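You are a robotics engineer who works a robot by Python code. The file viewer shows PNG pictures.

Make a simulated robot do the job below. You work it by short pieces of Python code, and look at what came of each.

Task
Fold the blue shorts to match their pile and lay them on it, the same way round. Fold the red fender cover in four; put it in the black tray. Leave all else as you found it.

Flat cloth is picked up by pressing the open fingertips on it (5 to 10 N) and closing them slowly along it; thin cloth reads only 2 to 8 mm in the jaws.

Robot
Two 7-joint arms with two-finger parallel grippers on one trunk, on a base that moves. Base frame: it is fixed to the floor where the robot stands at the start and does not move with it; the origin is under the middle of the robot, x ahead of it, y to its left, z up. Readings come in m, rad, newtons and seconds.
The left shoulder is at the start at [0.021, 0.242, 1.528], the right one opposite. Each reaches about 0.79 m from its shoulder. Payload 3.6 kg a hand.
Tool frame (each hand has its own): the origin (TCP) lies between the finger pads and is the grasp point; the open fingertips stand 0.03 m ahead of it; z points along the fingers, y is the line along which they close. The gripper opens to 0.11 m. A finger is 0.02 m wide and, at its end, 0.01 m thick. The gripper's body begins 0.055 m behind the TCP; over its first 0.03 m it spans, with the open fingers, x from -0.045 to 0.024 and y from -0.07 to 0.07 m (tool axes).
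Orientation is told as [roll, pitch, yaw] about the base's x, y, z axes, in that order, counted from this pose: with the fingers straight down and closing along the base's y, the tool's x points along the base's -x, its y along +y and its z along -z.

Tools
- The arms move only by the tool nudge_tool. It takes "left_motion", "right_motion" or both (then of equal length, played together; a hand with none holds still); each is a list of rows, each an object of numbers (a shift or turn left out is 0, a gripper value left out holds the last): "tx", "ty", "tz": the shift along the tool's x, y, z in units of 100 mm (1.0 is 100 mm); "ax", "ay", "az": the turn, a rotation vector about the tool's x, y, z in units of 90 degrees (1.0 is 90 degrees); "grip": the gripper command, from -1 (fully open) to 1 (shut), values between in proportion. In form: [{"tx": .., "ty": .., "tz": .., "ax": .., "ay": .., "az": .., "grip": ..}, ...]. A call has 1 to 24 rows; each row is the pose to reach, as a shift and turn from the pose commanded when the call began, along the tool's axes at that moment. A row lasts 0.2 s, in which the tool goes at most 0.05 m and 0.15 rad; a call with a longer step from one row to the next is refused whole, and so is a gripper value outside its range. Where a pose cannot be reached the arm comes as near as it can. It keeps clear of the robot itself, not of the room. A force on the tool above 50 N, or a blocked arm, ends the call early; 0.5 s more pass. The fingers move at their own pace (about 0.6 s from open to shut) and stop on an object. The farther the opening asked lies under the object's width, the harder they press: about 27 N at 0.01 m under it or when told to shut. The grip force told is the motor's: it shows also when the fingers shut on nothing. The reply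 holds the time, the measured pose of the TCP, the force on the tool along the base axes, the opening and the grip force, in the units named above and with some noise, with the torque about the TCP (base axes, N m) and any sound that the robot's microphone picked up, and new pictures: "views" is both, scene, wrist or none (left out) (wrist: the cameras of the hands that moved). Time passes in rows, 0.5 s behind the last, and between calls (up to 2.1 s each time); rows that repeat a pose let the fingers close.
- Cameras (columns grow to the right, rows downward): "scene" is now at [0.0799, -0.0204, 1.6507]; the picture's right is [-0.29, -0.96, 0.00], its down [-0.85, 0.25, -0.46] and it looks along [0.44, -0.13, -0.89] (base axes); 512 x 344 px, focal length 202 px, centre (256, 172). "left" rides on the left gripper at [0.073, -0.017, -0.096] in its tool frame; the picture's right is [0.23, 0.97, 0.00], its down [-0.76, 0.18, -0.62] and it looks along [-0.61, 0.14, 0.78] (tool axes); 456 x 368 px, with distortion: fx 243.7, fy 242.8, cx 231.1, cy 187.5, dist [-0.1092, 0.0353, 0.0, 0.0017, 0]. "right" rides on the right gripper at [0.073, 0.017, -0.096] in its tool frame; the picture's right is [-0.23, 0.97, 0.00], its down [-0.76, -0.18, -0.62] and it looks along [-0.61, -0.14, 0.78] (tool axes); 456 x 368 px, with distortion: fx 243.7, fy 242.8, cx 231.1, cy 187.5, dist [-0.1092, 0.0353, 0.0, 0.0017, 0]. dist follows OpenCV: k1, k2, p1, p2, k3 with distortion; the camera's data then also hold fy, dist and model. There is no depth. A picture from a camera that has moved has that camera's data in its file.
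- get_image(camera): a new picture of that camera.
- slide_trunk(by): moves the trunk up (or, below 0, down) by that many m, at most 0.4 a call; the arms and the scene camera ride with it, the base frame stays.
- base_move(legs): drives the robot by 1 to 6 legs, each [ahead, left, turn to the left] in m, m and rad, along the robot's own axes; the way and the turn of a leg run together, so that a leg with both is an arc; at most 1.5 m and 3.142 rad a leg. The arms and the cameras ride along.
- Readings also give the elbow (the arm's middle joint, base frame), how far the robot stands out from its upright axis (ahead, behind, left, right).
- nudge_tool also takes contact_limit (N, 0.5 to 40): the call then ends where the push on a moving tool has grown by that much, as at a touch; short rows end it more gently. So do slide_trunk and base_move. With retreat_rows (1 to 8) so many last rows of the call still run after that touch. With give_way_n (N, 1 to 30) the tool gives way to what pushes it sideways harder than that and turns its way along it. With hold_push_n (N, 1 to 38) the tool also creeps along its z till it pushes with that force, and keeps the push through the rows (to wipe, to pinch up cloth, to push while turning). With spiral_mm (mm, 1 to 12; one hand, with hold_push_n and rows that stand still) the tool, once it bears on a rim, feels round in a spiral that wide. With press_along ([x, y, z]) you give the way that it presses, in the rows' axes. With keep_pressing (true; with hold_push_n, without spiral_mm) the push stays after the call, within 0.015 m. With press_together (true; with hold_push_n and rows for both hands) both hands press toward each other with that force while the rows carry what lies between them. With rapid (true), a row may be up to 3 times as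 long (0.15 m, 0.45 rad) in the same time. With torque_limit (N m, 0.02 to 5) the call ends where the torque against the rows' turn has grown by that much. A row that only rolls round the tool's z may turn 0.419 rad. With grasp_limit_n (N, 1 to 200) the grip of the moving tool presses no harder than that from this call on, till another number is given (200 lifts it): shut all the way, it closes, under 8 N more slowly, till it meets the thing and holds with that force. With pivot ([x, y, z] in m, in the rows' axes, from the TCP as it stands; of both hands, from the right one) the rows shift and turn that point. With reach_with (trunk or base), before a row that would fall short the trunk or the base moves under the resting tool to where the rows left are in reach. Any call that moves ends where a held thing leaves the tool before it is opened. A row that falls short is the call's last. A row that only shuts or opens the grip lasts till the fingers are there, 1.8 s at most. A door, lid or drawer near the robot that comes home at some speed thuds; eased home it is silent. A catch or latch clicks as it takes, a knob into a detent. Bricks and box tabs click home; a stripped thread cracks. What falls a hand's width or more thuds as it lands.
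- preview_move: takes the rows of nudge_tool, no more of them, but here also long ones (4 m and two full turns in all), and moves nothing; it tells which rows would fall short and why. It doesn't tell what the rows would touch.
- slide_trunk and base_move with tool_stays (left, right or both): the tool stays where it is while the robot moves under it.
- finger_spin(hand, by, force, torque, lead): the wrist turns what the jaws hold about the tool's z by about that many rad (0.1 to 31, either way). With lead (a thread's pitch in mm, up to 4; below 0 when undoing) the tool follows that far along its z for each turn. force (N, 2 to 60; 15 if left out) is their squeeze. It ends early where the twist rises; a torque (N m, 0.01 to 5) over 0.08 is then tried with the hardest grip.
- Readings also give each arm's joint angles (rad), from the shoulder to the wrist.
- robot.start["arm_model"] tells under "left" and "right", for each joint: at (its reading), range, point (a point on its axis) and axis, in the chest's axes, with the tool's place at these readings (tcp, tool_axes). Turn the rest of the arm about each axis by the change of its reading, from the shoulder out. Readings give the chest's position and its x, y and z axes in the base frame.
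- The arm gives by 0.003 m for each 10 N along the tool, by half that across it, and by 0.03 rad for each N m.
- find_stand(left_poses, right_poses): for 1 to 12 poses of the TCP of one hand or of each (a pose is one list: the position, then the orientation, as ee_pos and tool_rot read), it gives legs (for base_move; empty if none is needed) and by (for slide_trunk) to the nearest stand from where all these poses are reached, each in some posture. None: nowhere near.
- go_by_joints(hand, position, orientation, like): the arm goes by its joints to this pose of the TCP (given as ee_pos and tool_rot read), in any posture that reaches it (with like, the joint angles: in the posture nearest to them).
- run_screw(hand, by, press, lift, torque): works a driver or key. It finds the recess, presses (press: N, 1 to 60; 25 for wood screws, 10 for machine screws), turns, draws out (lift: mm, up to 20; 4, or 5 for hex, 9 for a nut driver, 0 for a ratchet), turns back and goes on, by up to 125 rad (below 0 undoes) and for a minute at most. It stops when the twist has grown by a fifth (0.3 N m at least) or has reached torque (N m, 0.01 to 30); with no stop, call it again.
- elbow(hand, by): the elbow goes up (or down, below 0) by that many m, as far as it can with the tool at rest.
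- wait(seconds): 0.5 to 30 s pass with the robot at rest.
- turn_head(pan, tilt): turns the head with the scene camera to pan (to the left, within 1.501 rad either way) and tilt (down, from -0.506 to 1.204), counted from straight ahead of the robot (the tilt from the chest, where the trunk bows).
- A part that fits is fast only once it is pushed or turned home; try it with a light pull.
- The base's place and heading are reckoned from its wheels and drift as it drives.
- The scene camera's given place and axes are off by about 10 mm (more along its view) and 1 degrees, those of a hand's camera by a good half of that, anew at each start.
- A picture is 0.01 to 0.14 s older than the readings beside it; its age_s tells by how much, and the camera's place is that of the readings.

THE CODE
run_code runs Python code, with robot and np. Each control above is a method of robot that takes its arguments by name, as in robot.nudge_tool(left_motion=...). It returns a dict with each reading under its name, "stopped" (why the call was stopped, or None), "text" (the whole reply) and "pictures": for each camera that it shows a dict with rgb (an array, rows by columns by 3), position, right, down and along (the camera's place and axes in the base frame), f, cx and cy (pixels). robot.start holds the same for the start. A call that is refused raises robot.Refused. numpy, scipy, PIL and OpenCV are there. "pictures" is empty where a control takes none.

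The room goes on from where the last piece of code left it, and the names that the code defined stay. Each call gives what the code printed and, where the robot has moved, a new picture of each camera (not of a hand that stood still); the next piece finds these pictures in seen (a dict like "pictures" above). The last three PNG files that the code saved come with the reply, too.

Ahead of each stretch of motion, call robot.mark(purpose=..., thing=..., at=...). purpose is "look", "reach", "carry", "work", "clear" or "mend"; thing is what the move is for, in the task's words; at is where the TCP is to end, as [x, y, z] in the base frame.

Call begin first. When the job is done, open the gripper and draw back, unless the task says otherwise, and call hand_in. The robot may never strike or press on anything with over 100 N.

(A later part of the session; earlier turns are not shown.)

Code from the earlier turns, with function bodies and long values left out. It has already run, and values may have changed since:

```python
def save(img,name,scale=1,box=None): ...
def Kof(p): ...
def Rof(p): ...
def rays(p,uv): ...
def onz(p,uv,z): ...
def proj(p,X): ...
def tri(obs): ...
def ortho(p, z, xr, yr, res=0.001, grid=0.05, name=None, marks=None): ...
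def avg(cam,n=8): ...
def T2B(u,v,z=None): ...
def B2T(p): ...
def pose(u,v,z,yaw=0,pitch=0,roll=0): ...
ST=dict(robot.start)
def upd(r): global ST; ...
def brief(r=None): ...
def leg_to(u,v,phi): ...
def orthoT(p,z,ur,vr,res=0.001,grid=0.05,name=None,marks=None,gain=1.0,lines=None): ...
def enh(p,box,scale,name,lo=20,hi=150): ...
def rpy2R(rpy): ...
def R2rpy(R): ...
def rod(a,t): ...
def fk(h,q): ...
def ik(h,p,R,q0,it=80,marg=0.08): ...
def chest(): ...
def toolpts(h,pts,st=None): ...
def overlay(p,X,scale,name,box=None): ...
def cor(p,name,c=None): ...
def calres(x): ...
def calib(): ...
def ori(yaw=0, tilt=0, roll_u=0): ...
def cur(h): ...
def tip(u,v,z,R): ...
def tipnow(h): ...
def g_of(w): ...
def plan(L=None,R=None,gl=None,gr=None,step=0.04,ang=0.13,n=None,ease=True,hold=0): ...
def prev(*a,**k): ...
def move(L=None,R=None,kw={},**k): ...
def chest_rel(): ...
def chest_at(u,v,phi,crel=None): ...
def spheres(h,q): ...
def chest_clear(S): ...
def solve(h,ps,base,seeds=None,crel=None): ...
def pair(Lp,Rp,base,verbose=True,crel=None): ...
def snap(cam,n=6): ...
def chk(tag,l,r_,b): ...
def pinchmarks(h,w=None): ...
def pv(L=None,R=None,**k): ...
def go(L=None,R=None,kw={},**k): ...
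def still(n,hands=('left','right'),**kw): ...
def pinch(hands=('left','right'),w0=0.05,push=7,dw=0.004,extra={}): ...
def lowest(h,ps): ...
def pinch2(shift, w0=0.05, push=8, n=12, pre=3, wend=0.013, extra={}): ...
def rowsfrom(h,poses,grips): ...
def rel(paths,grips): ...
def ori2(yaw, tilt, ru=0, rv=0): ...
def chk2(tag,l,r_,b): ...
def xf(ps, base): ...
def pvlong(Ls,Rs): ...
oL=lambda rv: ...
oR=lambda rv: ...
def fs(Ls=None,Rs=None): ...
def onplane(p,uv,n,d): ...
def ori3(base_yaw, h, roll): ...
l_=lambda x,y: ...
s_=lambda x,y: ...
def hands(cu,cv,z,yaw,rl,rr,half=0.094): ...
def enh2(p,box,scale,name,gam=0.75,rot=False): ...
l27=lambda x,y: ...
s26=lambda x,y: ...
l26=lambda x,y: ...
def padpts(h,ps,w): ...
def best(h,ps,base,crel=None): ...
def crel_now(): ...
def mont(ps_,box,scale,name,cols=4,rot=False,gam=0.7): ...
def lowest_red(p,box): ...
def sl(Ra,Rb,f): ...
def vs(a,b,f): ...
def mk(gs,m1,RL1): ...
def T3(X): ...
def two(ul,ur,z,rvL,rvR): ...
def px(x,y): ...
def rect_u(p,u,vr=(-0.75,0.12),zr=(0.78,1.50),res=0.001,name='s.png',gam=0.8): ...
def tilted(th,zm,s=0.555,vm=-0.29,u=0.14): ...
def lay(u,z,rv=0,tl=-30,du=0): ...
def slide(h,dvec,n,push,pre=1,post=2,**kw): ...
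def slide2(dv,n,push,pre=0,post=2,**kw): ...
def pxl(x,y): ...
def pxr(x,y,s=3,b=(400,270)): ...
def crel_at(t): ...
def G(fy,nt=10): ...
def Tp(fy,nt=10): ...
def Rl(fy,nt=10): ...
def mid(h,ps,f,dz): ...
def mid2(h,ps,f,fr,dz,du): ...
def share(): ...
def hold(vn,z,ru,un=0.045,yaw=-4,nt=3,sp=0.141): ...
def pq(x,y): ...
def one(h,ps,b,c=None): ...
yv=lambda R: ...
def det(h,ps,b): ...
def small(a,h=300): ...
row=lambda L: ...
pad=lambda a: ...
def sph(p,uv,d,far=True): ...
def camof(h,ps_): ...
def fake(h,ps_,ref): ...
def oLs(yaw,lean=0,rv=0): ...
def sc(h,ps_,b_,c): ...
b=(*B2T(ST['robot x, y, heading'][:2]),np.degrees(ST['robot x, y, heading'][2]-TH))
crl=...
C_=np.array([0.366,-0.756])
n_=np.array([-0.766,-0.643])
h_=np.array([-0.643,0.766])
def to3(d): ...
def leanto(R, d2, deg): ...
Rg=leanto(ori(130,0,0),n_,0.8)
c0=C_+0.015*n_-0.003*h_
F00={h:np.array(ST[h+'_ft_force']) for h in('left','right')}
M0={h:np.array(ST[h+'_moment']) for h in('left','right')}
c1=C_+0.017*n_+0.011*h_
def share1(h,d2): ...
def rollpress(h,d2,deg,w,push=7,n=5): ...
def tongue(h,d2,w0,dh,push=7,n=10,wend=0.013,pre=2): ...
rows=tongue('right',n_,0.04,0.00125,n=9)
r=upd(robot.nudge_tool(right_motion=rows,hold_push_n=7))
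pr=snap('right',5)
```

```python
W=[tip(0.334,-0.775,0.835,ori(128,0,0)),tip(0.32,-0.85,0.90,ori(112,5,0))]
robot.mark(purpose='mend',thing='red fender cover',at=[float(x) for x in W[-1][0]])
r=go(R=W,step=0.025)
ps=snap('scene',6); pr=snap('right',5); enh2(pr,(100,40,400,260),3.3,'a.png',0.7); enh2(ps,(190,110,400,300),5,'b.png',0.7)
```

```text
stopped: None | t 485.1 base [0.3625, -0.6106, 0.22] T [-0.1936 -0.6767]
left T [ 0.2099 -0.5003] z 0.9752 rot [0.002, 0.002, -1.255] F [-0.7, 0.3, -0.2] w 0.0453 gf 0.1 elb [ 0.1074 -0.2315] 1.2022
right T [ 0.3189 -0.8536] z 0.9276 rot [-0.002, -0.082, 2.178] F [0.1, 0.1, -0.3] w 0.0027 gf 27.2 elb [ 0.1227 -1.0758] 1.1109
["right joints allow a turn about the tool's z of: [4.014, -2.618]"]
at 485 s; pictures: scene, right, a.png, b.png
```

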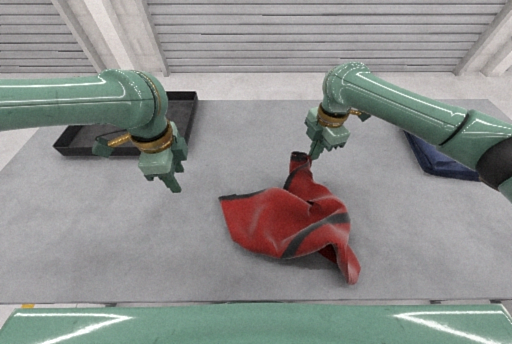

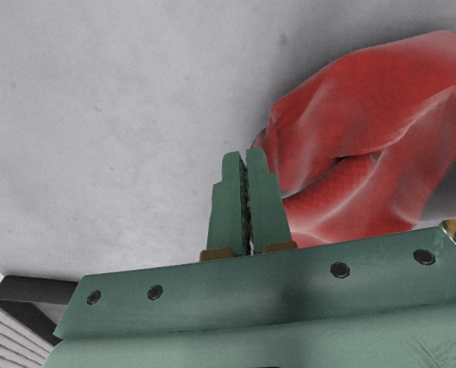

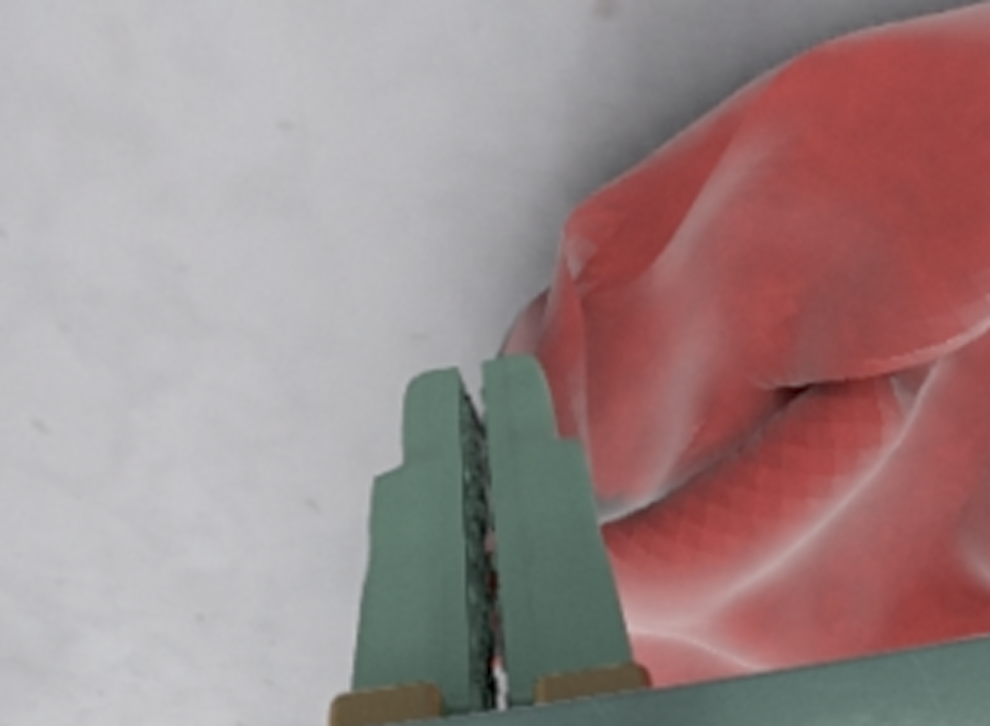

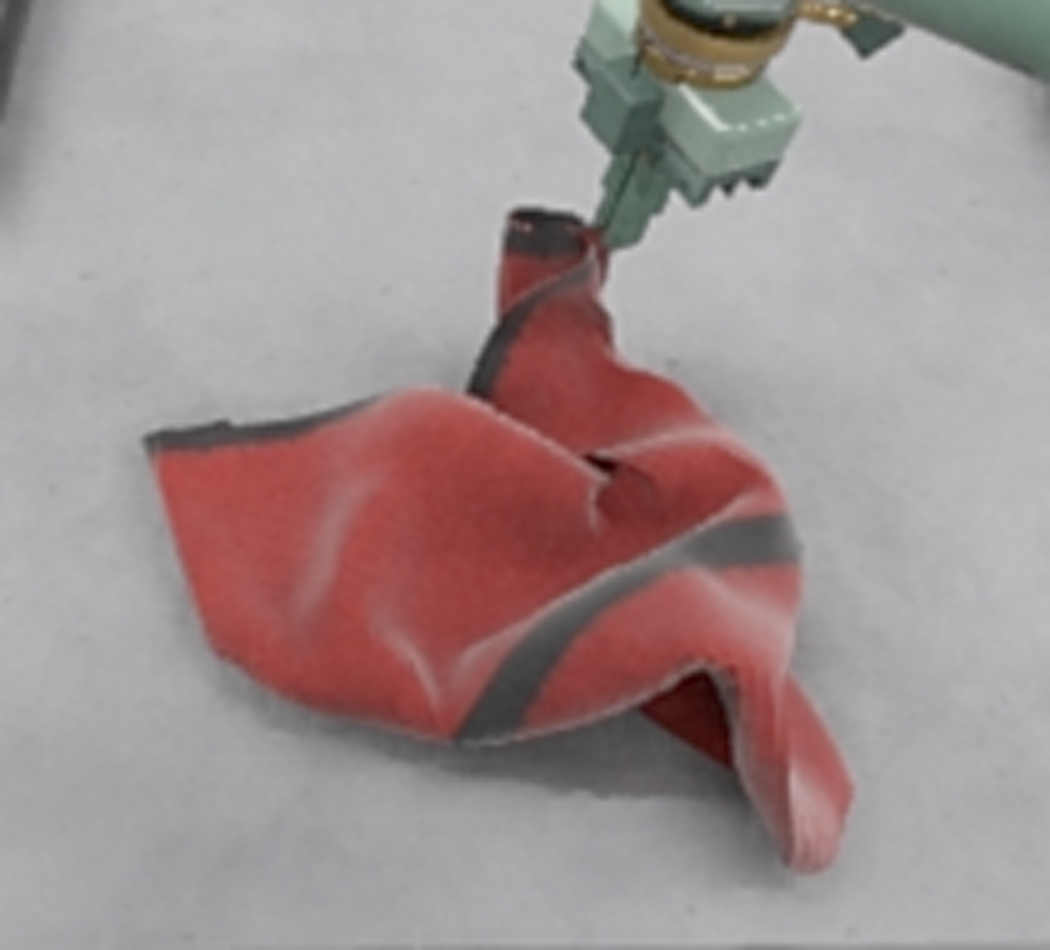

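```python
W=[tip(0.30,-0.97,0.97,ori(98,10,0)),tip(0.275,-1.11,1.04,ori(90,12,0))]
print([sc('right',w,b,crl) for w in W])
robot.mark(purpose='mend',thing='red fender cover',at=[float(x) for x in W[-1][0]])
r=go(R=W,step=0.025)
ps=snap('scene',6); pl=snap('left',5); enh2(pl,(0,0,456,368),2,'a.png',0.8); enh2(ps,(170,60,512,320),3.3,'b.png',0.7)
```

```text
[2.3, 1.5]
stopped: None | t 488.3 base [0.3625, -0.6106, 0.22] T [-0.1936 -0.6767]
left T [ 0.2098 -0.5004] z 0.9751 rot [0.002, 0.002, -1.255] F [-0.5, 0.1, -0.2] w 0.0453 gf 0.1 elb [ 0.1082 -0.232 ] 1.2021
right T [ 0.2775 -1.1169] z 1.0692 rot [0.007, -0.211, 1.798] F [-0.1, -0.2, -0.4] w 0.0027 gf 27.0 elb [-0.001  -1.2075] 1.1958
["right joints allow a turn about the tool's z of: [3.665, -2.967]"]
at 489 s; pictures: scene, right, a.png, b.png
```

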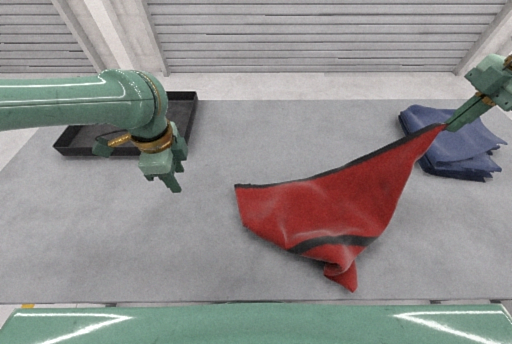

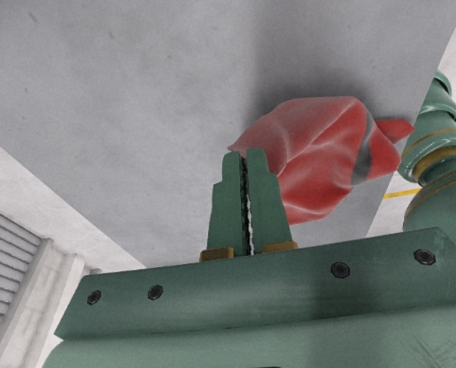

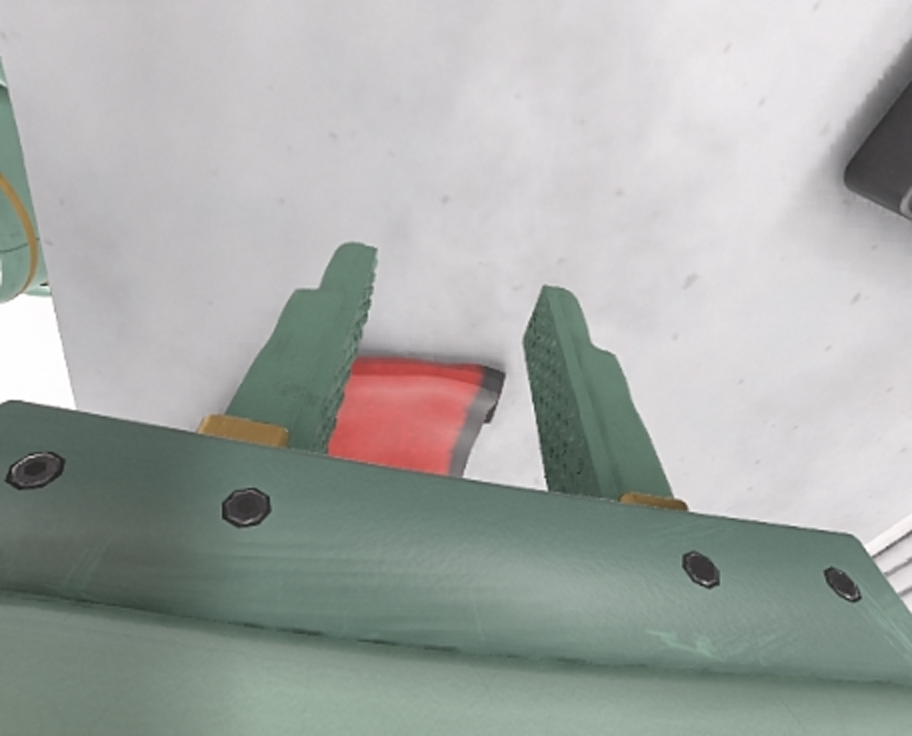

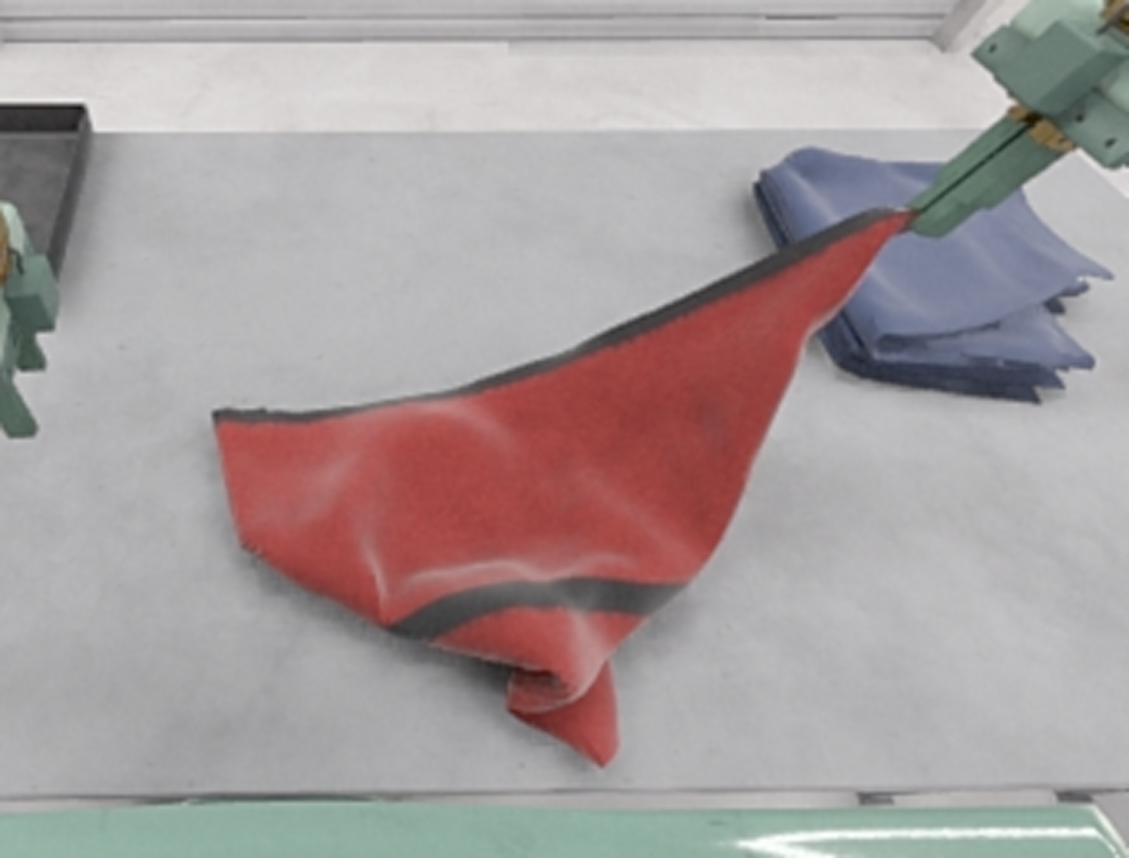

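```python
ps=snap('scene',14); pl=snap('left',8); pr=snap('right',8)
enh2(ps,(410,100,470,150),16,'a.png',0.7)
enh2(pr,(195,110,305,200),9,'b.png',0.7)
orthoT(pl,0.803,(0.18,0.36),(-0.76,-0.56),res=0.0003,grid=0.02,name='c.png',gain=1.0)
```

```text
at 489 s; pictures: a.png, b.png, c.png
```

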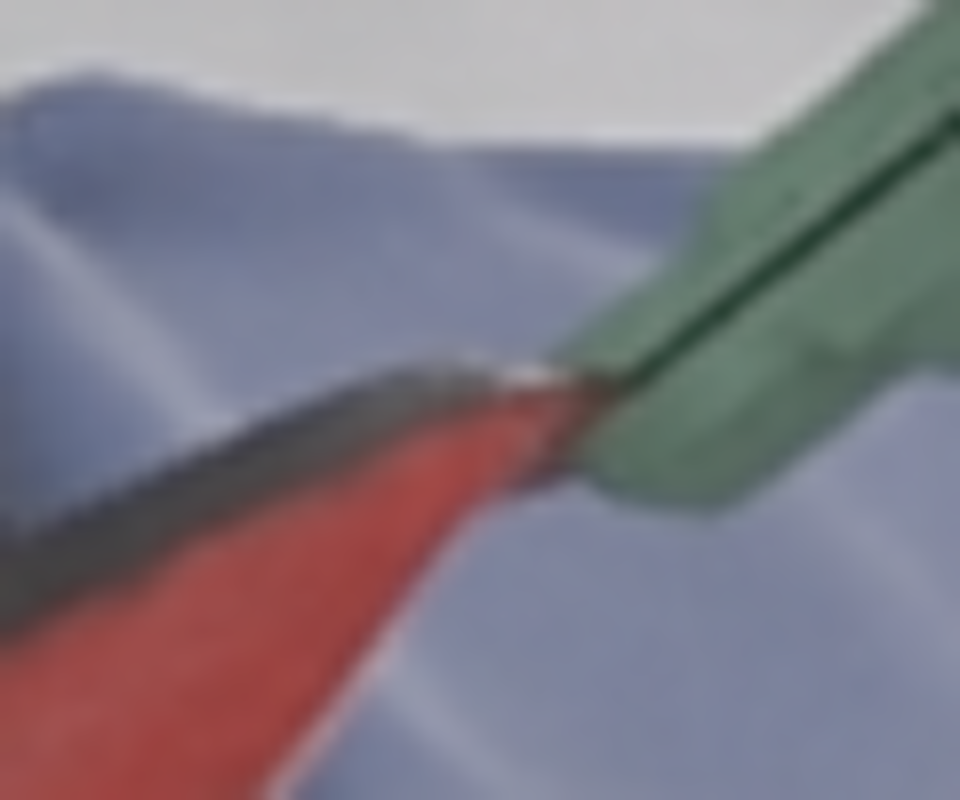

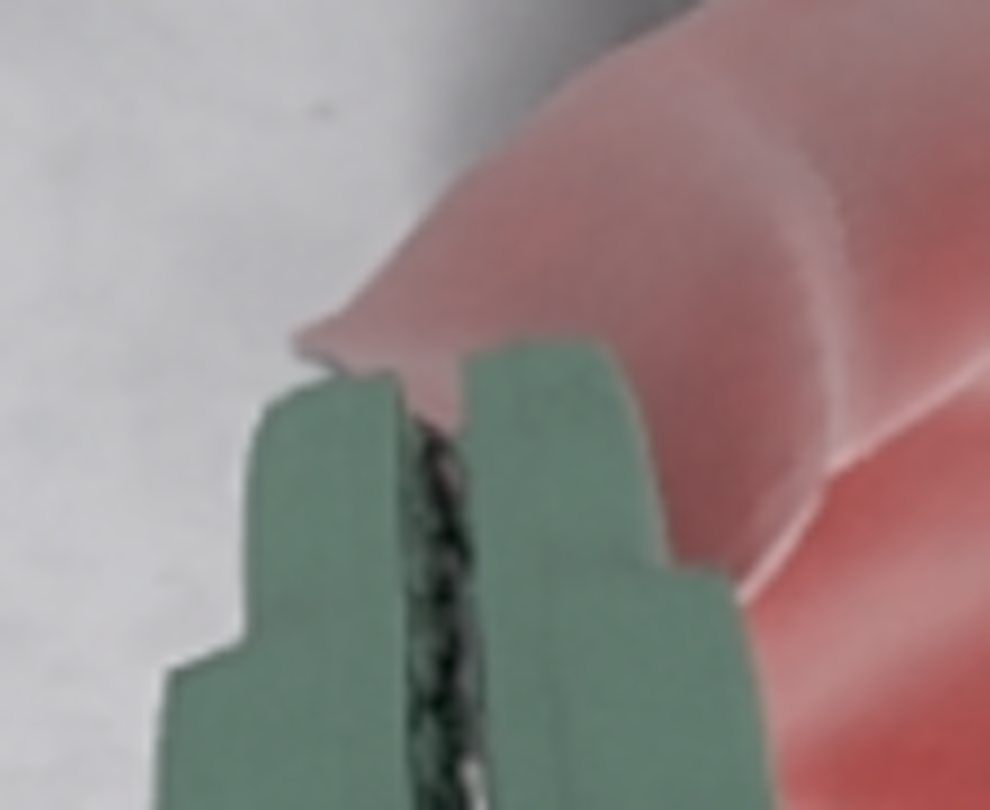

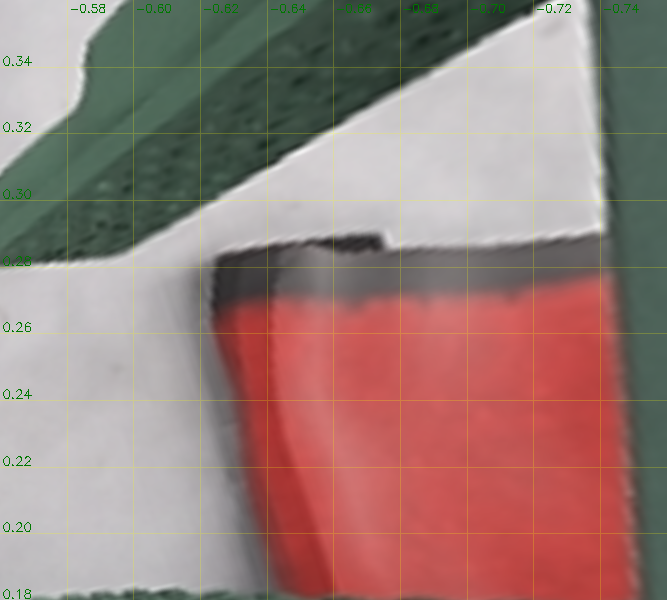

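```python
nL=np.array([-1.0,0.0])
Rg=leanto(ori(-90,0,0),nL,1.2)
W=[tip(0.25,-0.65,0.92,ori(-88,0,0)),tip(0.268,-0.712,0.85,Rg),tip(0.268,-0.715,0.815,Rg)]
print([sc('left',w,b,crl) for w in W])
robot.mark(purpose='mend',thing='red fender cover',at=[float(x) for x in tip(0.268,-0.715,0.80,Rg)[0]])
r=go(L=W,step=0.035,gl=0.045)
F00={h:np.array(ST[h+'_ft_force']) for h in('left','right')}; M0={h:np.array(ST[h+'_moment']) for h in('left','right')}
pl=snap('left',5); enh2(pl,(100,0,360,240),4,'a.png',0.8)
orthoT(pl,0.801,(0.20,0.33),(-0.78,-0.62),res=0.00025,grid=0.01,name='c.png',gain=1.0); print(np.round(tipnow('left'),4))
```

```text
[2.4, 1.6, 1.5]
stopped: None | t 491.1 base [0.3625, -0.6106, 0.22] T [-0.1936 -0.6767]
left T [ 0.2687 -0.7152] z 0.8451 rot [-0.024, 0.004, -1.347] F [-0.7, 0.2, 0.1] w 0.0453 gf 0.1 elb [ 0.1681 -0.4561] 1.111
right T [ 0.2768 -1.116 ] z 1.0689 rot [0.007, -0.209, 1.799] F [0.1, 0.1, -0.8] w 0.0027 gf 27.1 elb [-0.001  -1.2075] 1.1958
["left joints allow a turn about the tool's z of: [3.142, -3.142]"]
[ 0.268  -0.7151  0.8151]
at 491 s; pictures: scene, left, a.png, c.png
```

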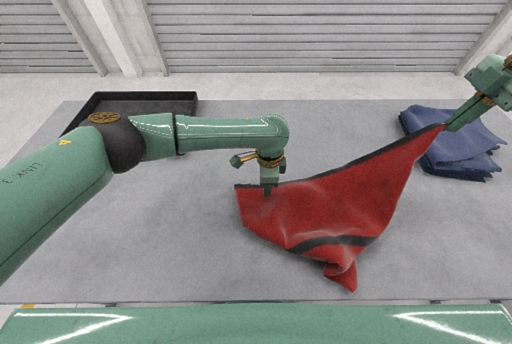

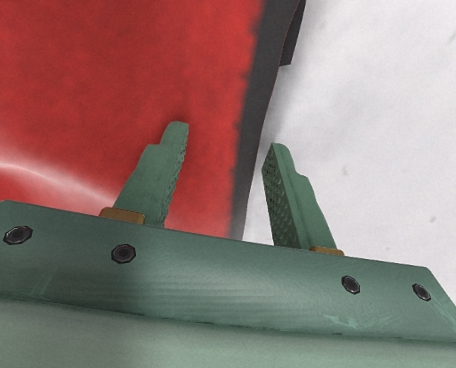

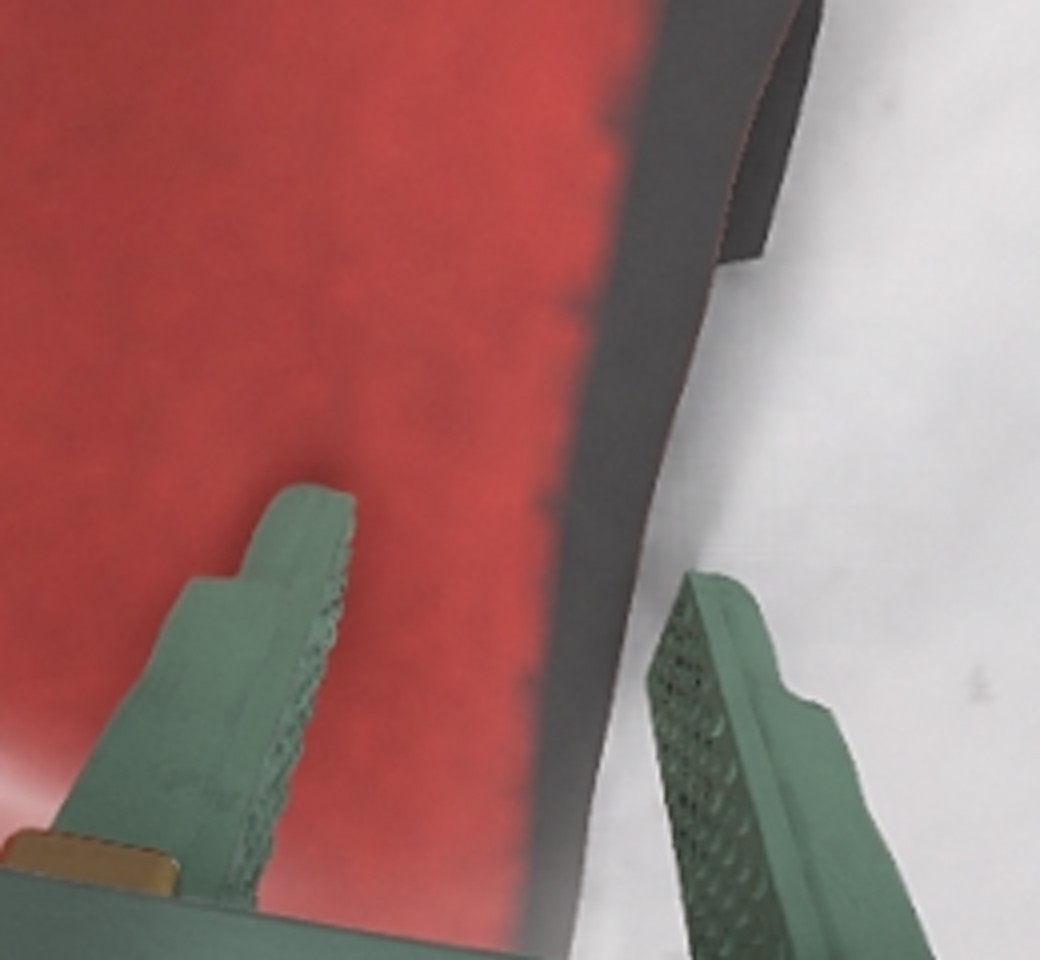

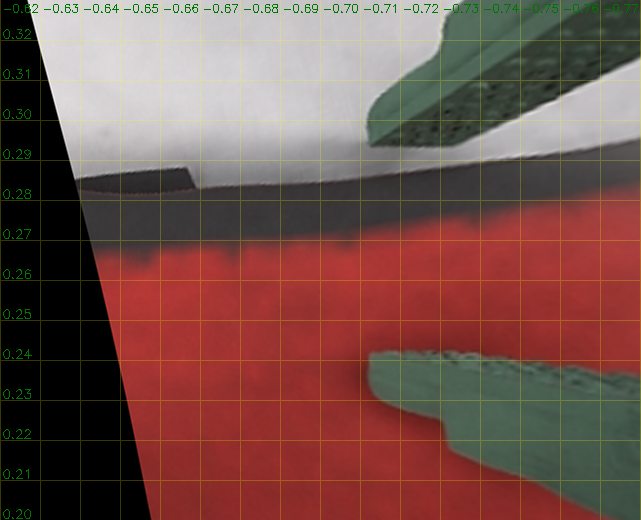

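```python
p_,R_=cur('left')
rows=[dict(tz=0.06),dict(tz=0.11)]+[dict(tz=0.11)]*4
r=upd(robot.nudge_tool(left_motion=rows,hold_push_n=7,keep_pressing=True)); brief(r); share1('left',nL)
rows=tongue('left',nL,0.045,0.0011,n=9,pre=1)
r=upd(robot.nudge_tool(left_motion=rows,hold_push_n=7)); brief(r)
pl=snap('left',5); enh2(pl,(100,0,360,240),4,'a.png',0.8)
```

```text
stopped: None | t 492.4 base [0.3625, -0.6106, 0.22] T [-0.1936 -0.6767]
left T [ 0.2684 -0.7151] z 0.8302 rot [-0.026, 0.0, -1.346] F [0.2, -0.1, 6.2] w 0.045 gf 0.1 elb [ 0.1652 -0.4595] 1.1019
right T [ 0.2767 -1.1161] z 1.0686 rot [0.007, -0.209, 1.799] F [0.0, -0.1, -0.5] w 0.0027 gf 26.6 elb [-0.001  -1.2075] 1.1958
left F [ 0.9 -0.3  6.1] offset along d 0.0252 across -0.0092 [ 0.2677 -0.715   0.8002]
roll now 1.49
stopped: None | t 495.4 base [0.3625, -0.6106, 0.22] T [-0.1936 -0.6767]
left T [ 0.2502 -0.7157] z 0.8307 rot [-0.04, -0.007, -1.344] F [1.0, 0.5, 7.9] w 0.0108 gf 25.8 elb [ 0.1652 -0.4513] 1.1009
right T [ 0.2766 -1.1161] z 1.0690 rot [0.007, -0.209, 1.799] F [0.1, 0.1, -0.6] w 0.0027 gf 26.2 elb [-0.001  -1.2075] 1.1958
at 495 s; pictures: scene, left, a.png
```

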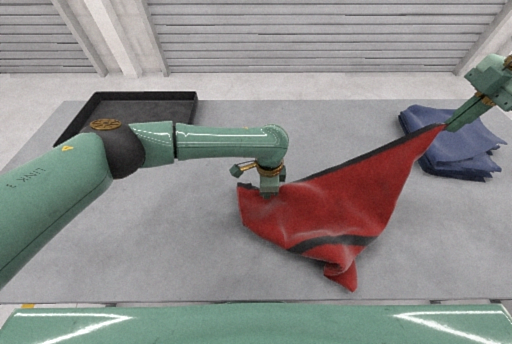

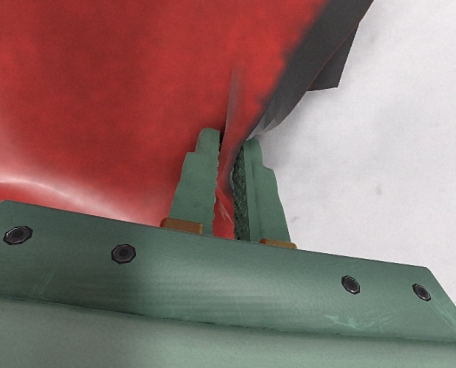

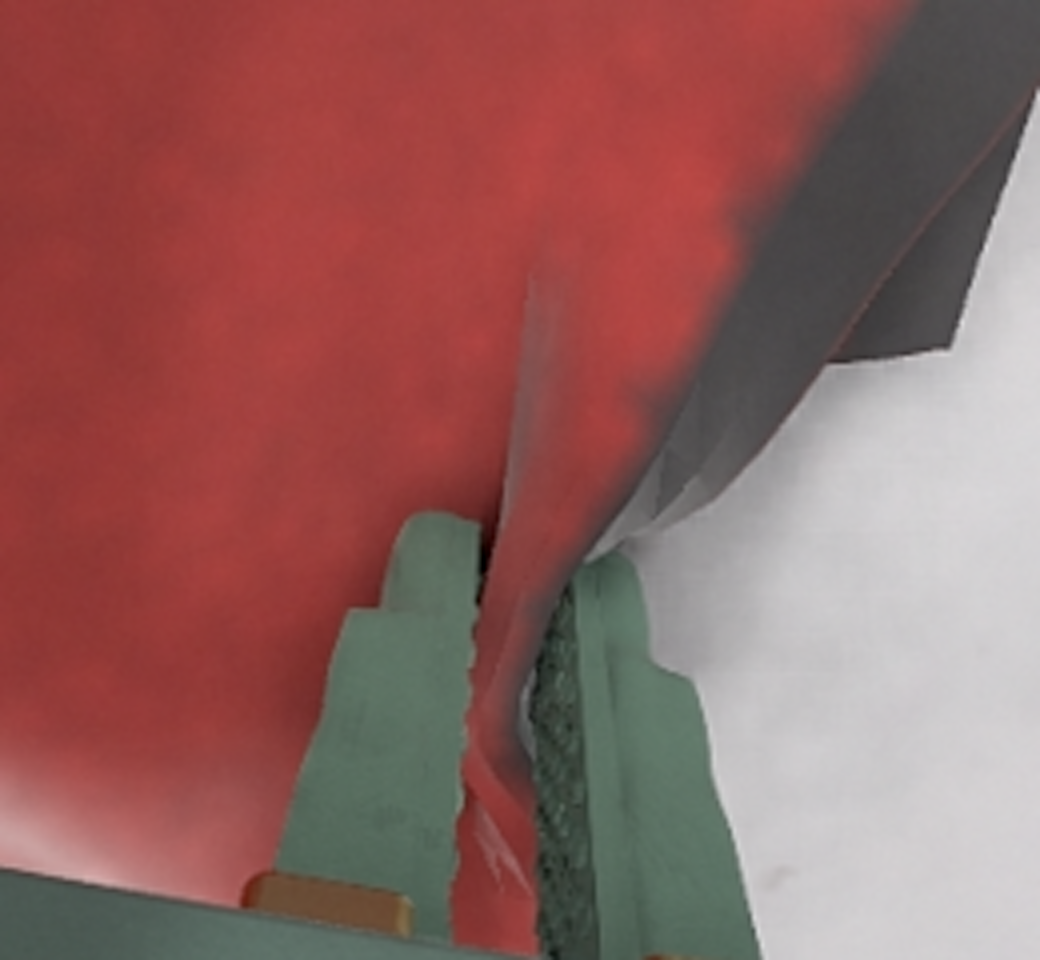

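```python
WL=[tip(0.255,-0.70,0.86,ori(-90,0,0)),tip(0.275,-0.60,0.955,ori(-90,0,0))]
WR=[tip(0.278,-1.10,1.04,ori(90,12,0)),tip(0.28,-1.04,1.03,ori(90,12,0))]
robot.mark(purpose='mend',thing='red fender cover',at=[float(x) for x in WL[-1][0]])
r=go(WL,WR,step=0.025)
ps=snap('scene',8); pl=snap('left',5); enh2(pl,(0,0,456,368),2,'a.png',0.8); enh2(ps,(130,60,472,320),3.3,'b.png',0.7)
```

```text
stopped: None | t 497.9 base [0.3625, -0.6106, 0.22] T [-0.1936 -0.6767]
left T [ 0.2746 -0.6   ] z 0.9829 rot [-0.002, 0.003, -1.344] F [-0.5, 0.2, -0.7] w 0.0108 gf 25.5 elb [ 0.1681 -0.333 ] 1.2011
right T [ 0.2801 -1.0468] z 1.0595 rot [-0.002, -0.211, 1.801] F [-0.1, -0.4, -0.1] w 0.0027 gf 26.7 elb [ 0.0186 -1.1976] 1.1881
["left joints allow a turn about the tool's z of: [3.84, -3.316]", "right joints allow a turn about the tool's z of: [3.491, -3.142]"]
at 499 s; pictures: scene, right, left, a.png, b.png
```

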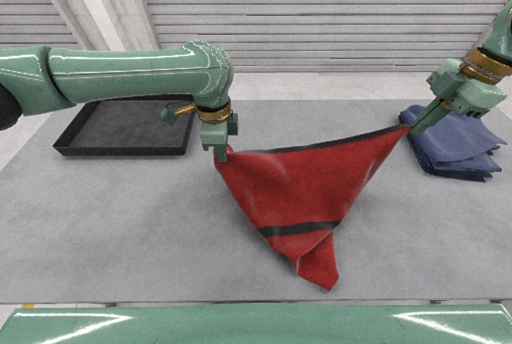

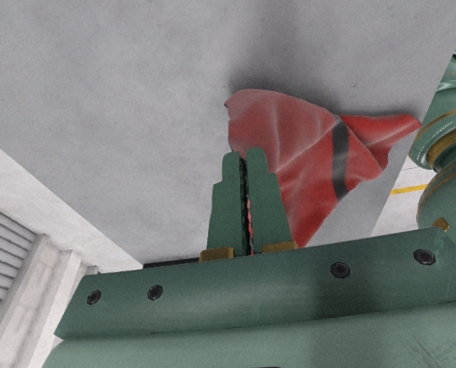

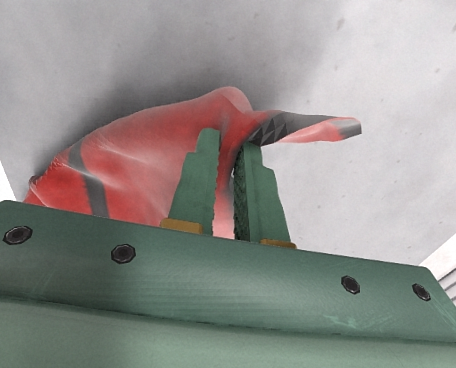

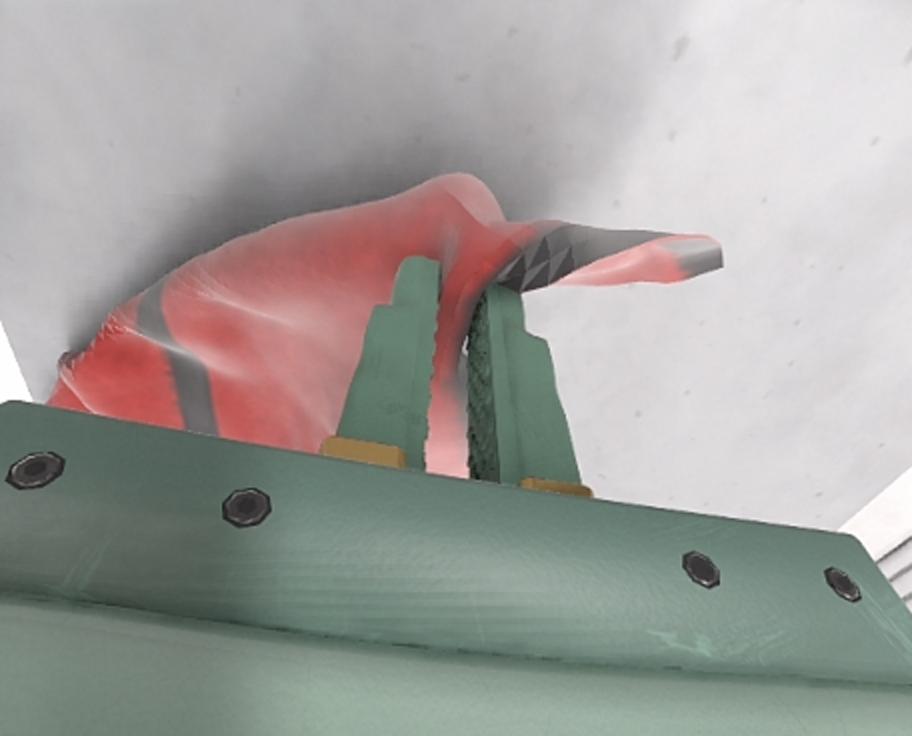

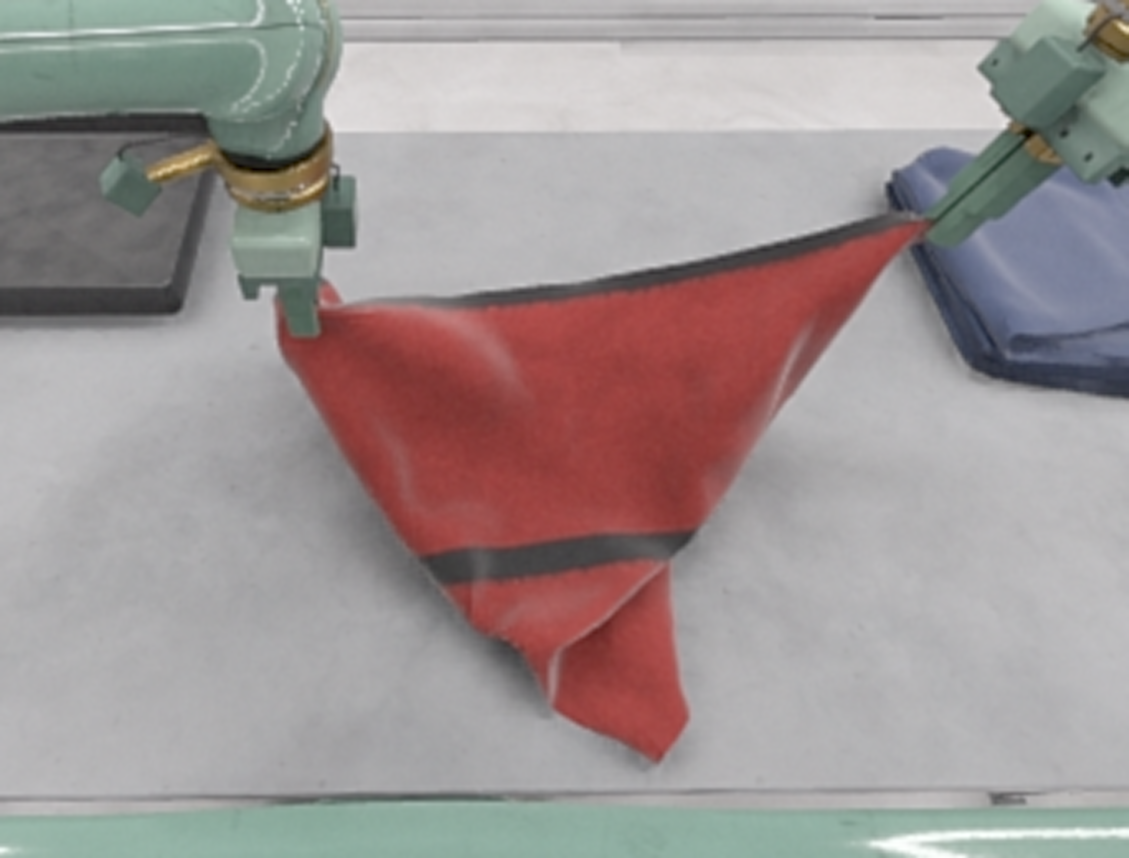

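```python
brief()
WL=[tip(0.27,-0.655,0.895,ori(-72,0,0)),tip(0.265,-0.715,0.835,ori(-62,0,0)),tip(0.265,-0.735,0.815,ori(-62,0,0))]
WR=[tip(0.28,-1.07,1.02,ori(90,12,0)),tip(0.278,-1.10,1.01,ori(90,12,0)),tip(0.277,-1.11,1.005,ori(90,12,0))]
print([sc('left',w,b,crl) for w in WL])
robot.mark(purpose='mend',thing='red fender cover',at=[float(x) for x in WL[-1][0]])
r=go(WL,WR,step=0.022)
ps=snap('scene',8); pl=snap('left',5); enh2(pl,(0,0,456,368),2,'a.png',0.8); enh2(ps,(130,60,472,320),3.3,'b.png',0.7)
```

```text
stopped: None | t 497.9 base [0.3625, -0.6106, 0.22] T [-0.1936 -0.6767]
left T [ 0.2746 -0.6   ] z 0.9829 rot [-0.002, 0.003, -1.344] F [-0.5, 0.2, -0.7] w 0.0108 gf 25.5 elb [ 0.1681 -0.333 ] 1.2011
right T [ 0.2801 -1.0468] z 1.0595 rot [-0.002, -0.211, 1.801] F [-0.1, -0.4, -0.1] w 0.0027 gf 26.7 elb [ 0.0186 -1.1976] 1.1881
[2.3, 1.6, 1.3]
stopped: None | t 501.0 base [0.3625, -0.6106, 0.22] T [-0.1936 -0.6767]
left T [ 0.2653 -0.7349] z 0.8451 rot [0.002, 0.004, -0.855] F [-0.5, 0.0, 1.6] w 0.0105 gf 25.0 elb [ 0.17   -0.4752] 1.12
right T [ 0.2771 -1.116 ] z 1.0340 rot [-0.002, -0.209, 1.801] F [-0.2, 0.2, -0.4] w 0.0027 gf 27.1 elb [-0.0054 -1.2083] 1.1829
["left joints allow a turn about the tool's z of: [3.665, -2.618]", "right joints allow a turn about the tool's z of: [3.665, -2.967]"]
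at 501 s; pictures: scene, right, left, a.png, b.png
```

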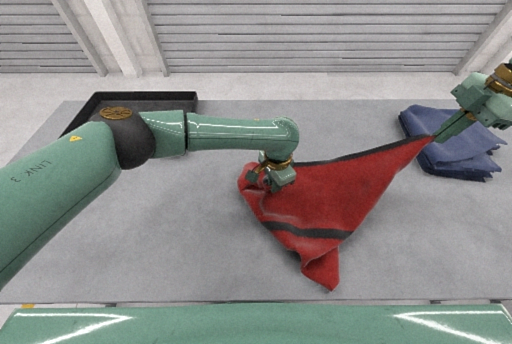

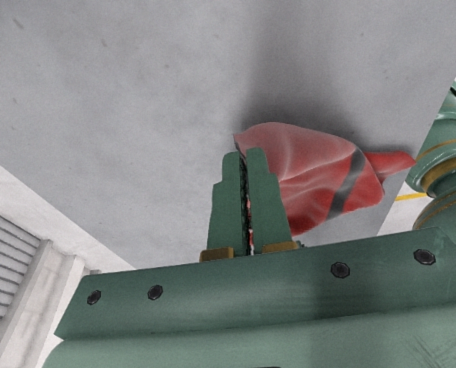

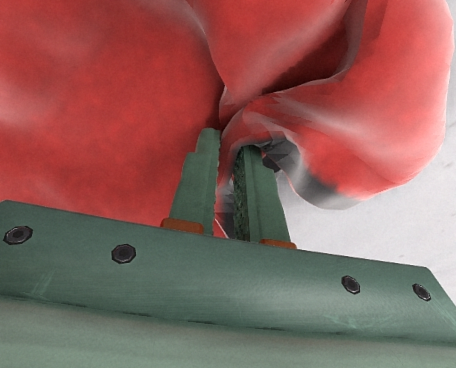

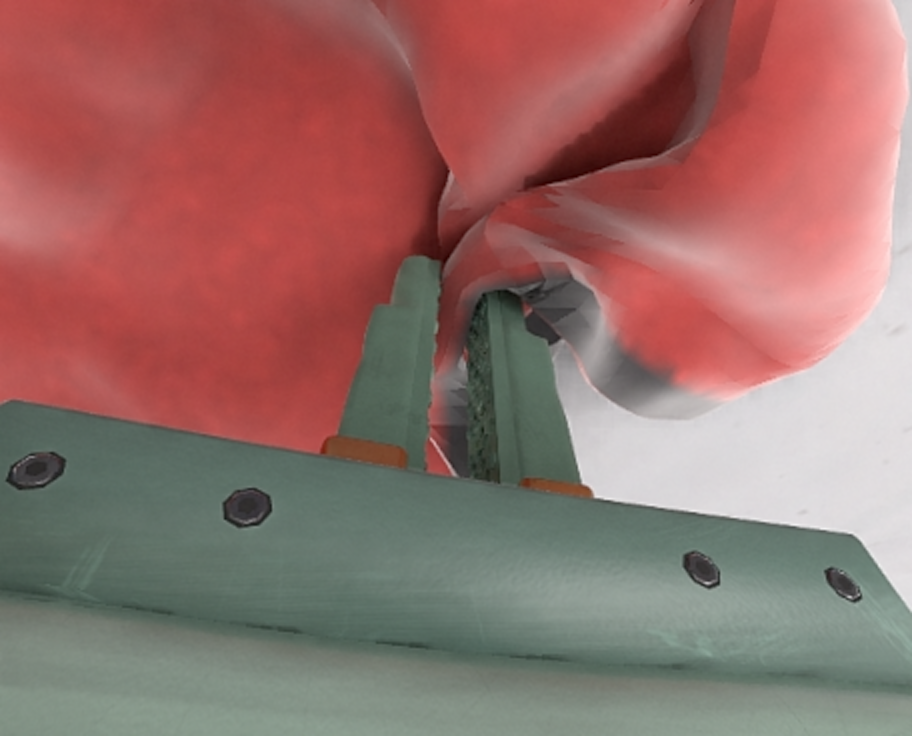

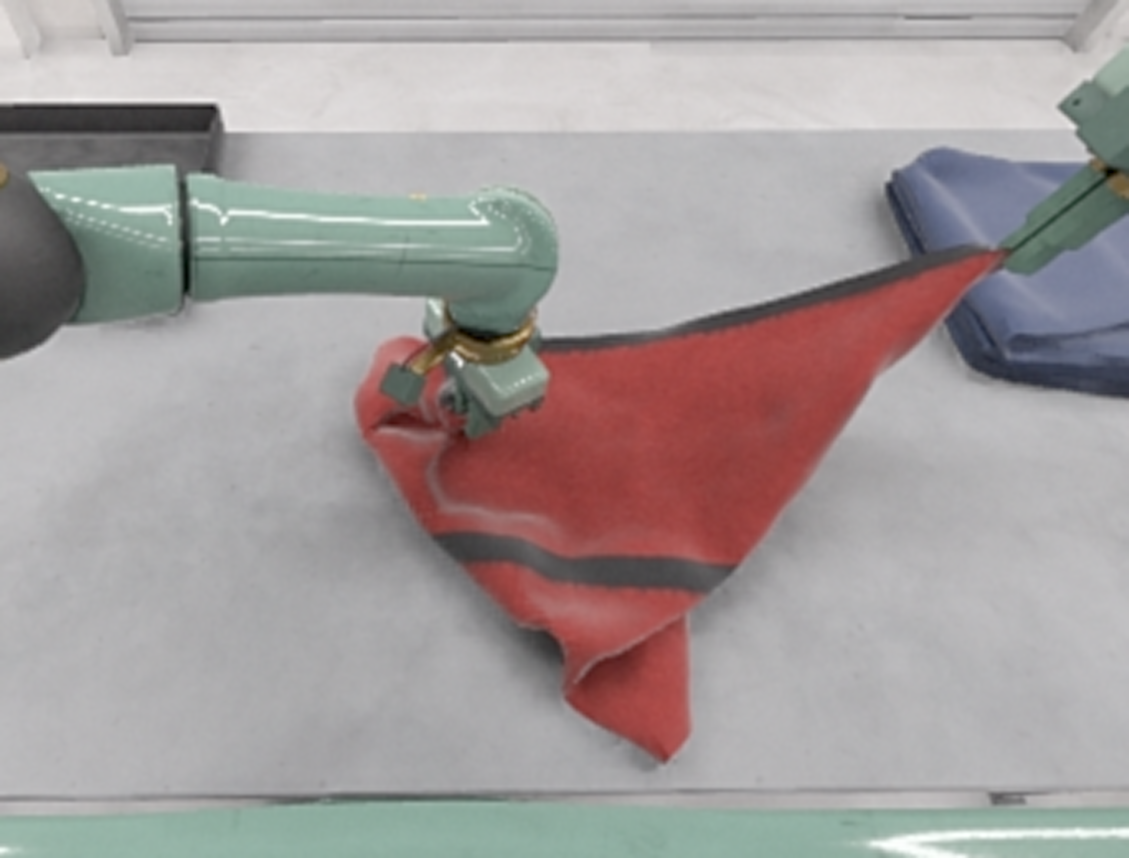

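```python
c12=crel_at(-0.13); b2=(-0.175,-0.81,0)
def PL_(u,v,z,rv,yw=-75): return tip(u,v,z,ori2(yw,0,0,rv))
def PR_(u,v,z,rv,yw=90,tl=10): return tip(u,v,z,ori2(yw,tl,0,rv))
for u,z,rv in((0.30,1.13,18),(0.33,1.14,20)):
    print('lift',u,z,sc('left',PL_(u,-0.50,z,rv),b,crl),sc('right',PR_(u,-0.985,z,rv),b,crl),sc('left',PL_(u,-0.50,z+0.18,rv),b,c12),sc('right',PR_(u,-0.985,z+0.18,rv),b,c12))
for u,z,rvs in((0.53,1.30,(30,40,50)),(0.42,1.18,(20,30)),(0.28,1.03,(5,15,25)),(0.14,0.90,(-10,0,10,20)),(0.05,0.825,(-10,0,10,20))):
    print(u,z,[(rv,sc('left',PL_(u,-0.63,z,rv),b2,c12),sc('right',PR_(u,-1.115,z,rv),b2,c12)) for rv in rvs])
print([ (u,sc('left',tip(u,-0.51,0.80,ori(-90,0,0)),b2,c12)) for u in(0.03,0.06,0.1,0.15)])
```

```text
lift 0.3 1.13 1.9 2.0 2.3 2.2
lift 0.33 1.14 2.2 2.2 2.5 2.3
0.53 1.3 [(30, 2.3, 2.5), (40, 2.8, 3.5), (50, 3.0, 3.9)]
0.42 1.18 [(20, 3.2, 3.7), (30, 2.9, 3.1)]
0.28 1.03 [(5, 2.6, 2.7), (15, 2.1, 2.2), (25, 1.7, 1.8)]
0.14 0.9 [(-10, 2.5, 2.7), (0, 2.1, 2.2), (10, 1.7, 1.9), (20, 1.5, 1.7)]
0.05 0.825 [(-10, 2.5, 2.7), (0, 2.2, 2.3), (10, 1.7, 2.1), (20, 0.8, 2.1)]
[(0.03, 2.4), (0.06, 2.6), (0.1, 2.9), (0.15, 2.9)]
at 501 s; pictures: none, as the robot has not moved
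```

```python
WL=[PL_(0.27,-0.66,0.92,3,-66),PL_(0.28,-0.56,1.04,12,-72),PL_(0.29,-0.51,1.135,18)]
WR=[PR_(0.278,-1.08,1.04,3),PR_(0.283,-1.015,1.09,12),PR_(0.29,-0.982,1.135,18)]
print([round(float(np.linalg.norm(a_[0]+0.03*a_[1][:,2]-b_[0]-0.03*b_[1][:,2])),3) for a_,b_ in zip(WL,WR)])
robot.mark(purpose='mend',thing='red fender cover',at=[float(x) for x in WL[-1][0]+[0,0,0.19]])
r=go(WL,WR,step=0.03)
if r is not None and r['stopped'] is None:
    r=upd(robot.slide_trunk(by=0.19)); brief(r); crl=crel_now()
    print(np.round(tipnow('left'),3),np.round(tipnow('right'),3))
    ps=snap('scene',8); enh2(ps,(0,0,512,344),2,'b.png',0.75)
```

```text
[0.437, 0.458, 0.472]
stopped: None | t 504.9 base [0.3625, -0.6106, 0.22] T [-0.1936 -0.6767]
left T [ 0.2806 -0.5089] z 1.1626 rot [0.3, -0.079, -1.089] F [0.1, 0.6, -0.2] w 0.0105 gf 25.0 elb [ 0.1047 -0.2475] 1.3041
right T [ 0.2819 -0.9866] z 1.1631 rot [-0.316, -0.165, 1.85] F [0.4, 0.1, -0.9] w 0.0027 gf 27.1 elb [ 0.029  -1.1929] 1.2171
["left joints allow a turn about the tool's z of: [4.014, -2.967]", "right joints allow a turn about the tool's z of: [3.316, -3.316]"]
stopped: None | t 508.0 base [0.3625, -0.6106, 0.22] T [-0.1936 -0.6767]
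left T [ 0.2808 -0.5094] z 1.3507 rot [0.305, -0.08, -1.089] F [-0.1, 0.2, 0.1] w 0.0105 gf 25.3 elb [ 0.0783 -0.2599] 1.4991
right T [ 0.2817 -0.9875] z 1.3521 rot [-0.319, -0.166, 1.852] F [0.4, 0.1, -1.2] w 0.0027 gf 27.0 elb [ 0.0123 -1.1807] 1.4141
[ 0.29  -0.509  1.322] [ 0.291 -0.982  1.324]
at 510 s; pictures: scene, right, left, b.png
```

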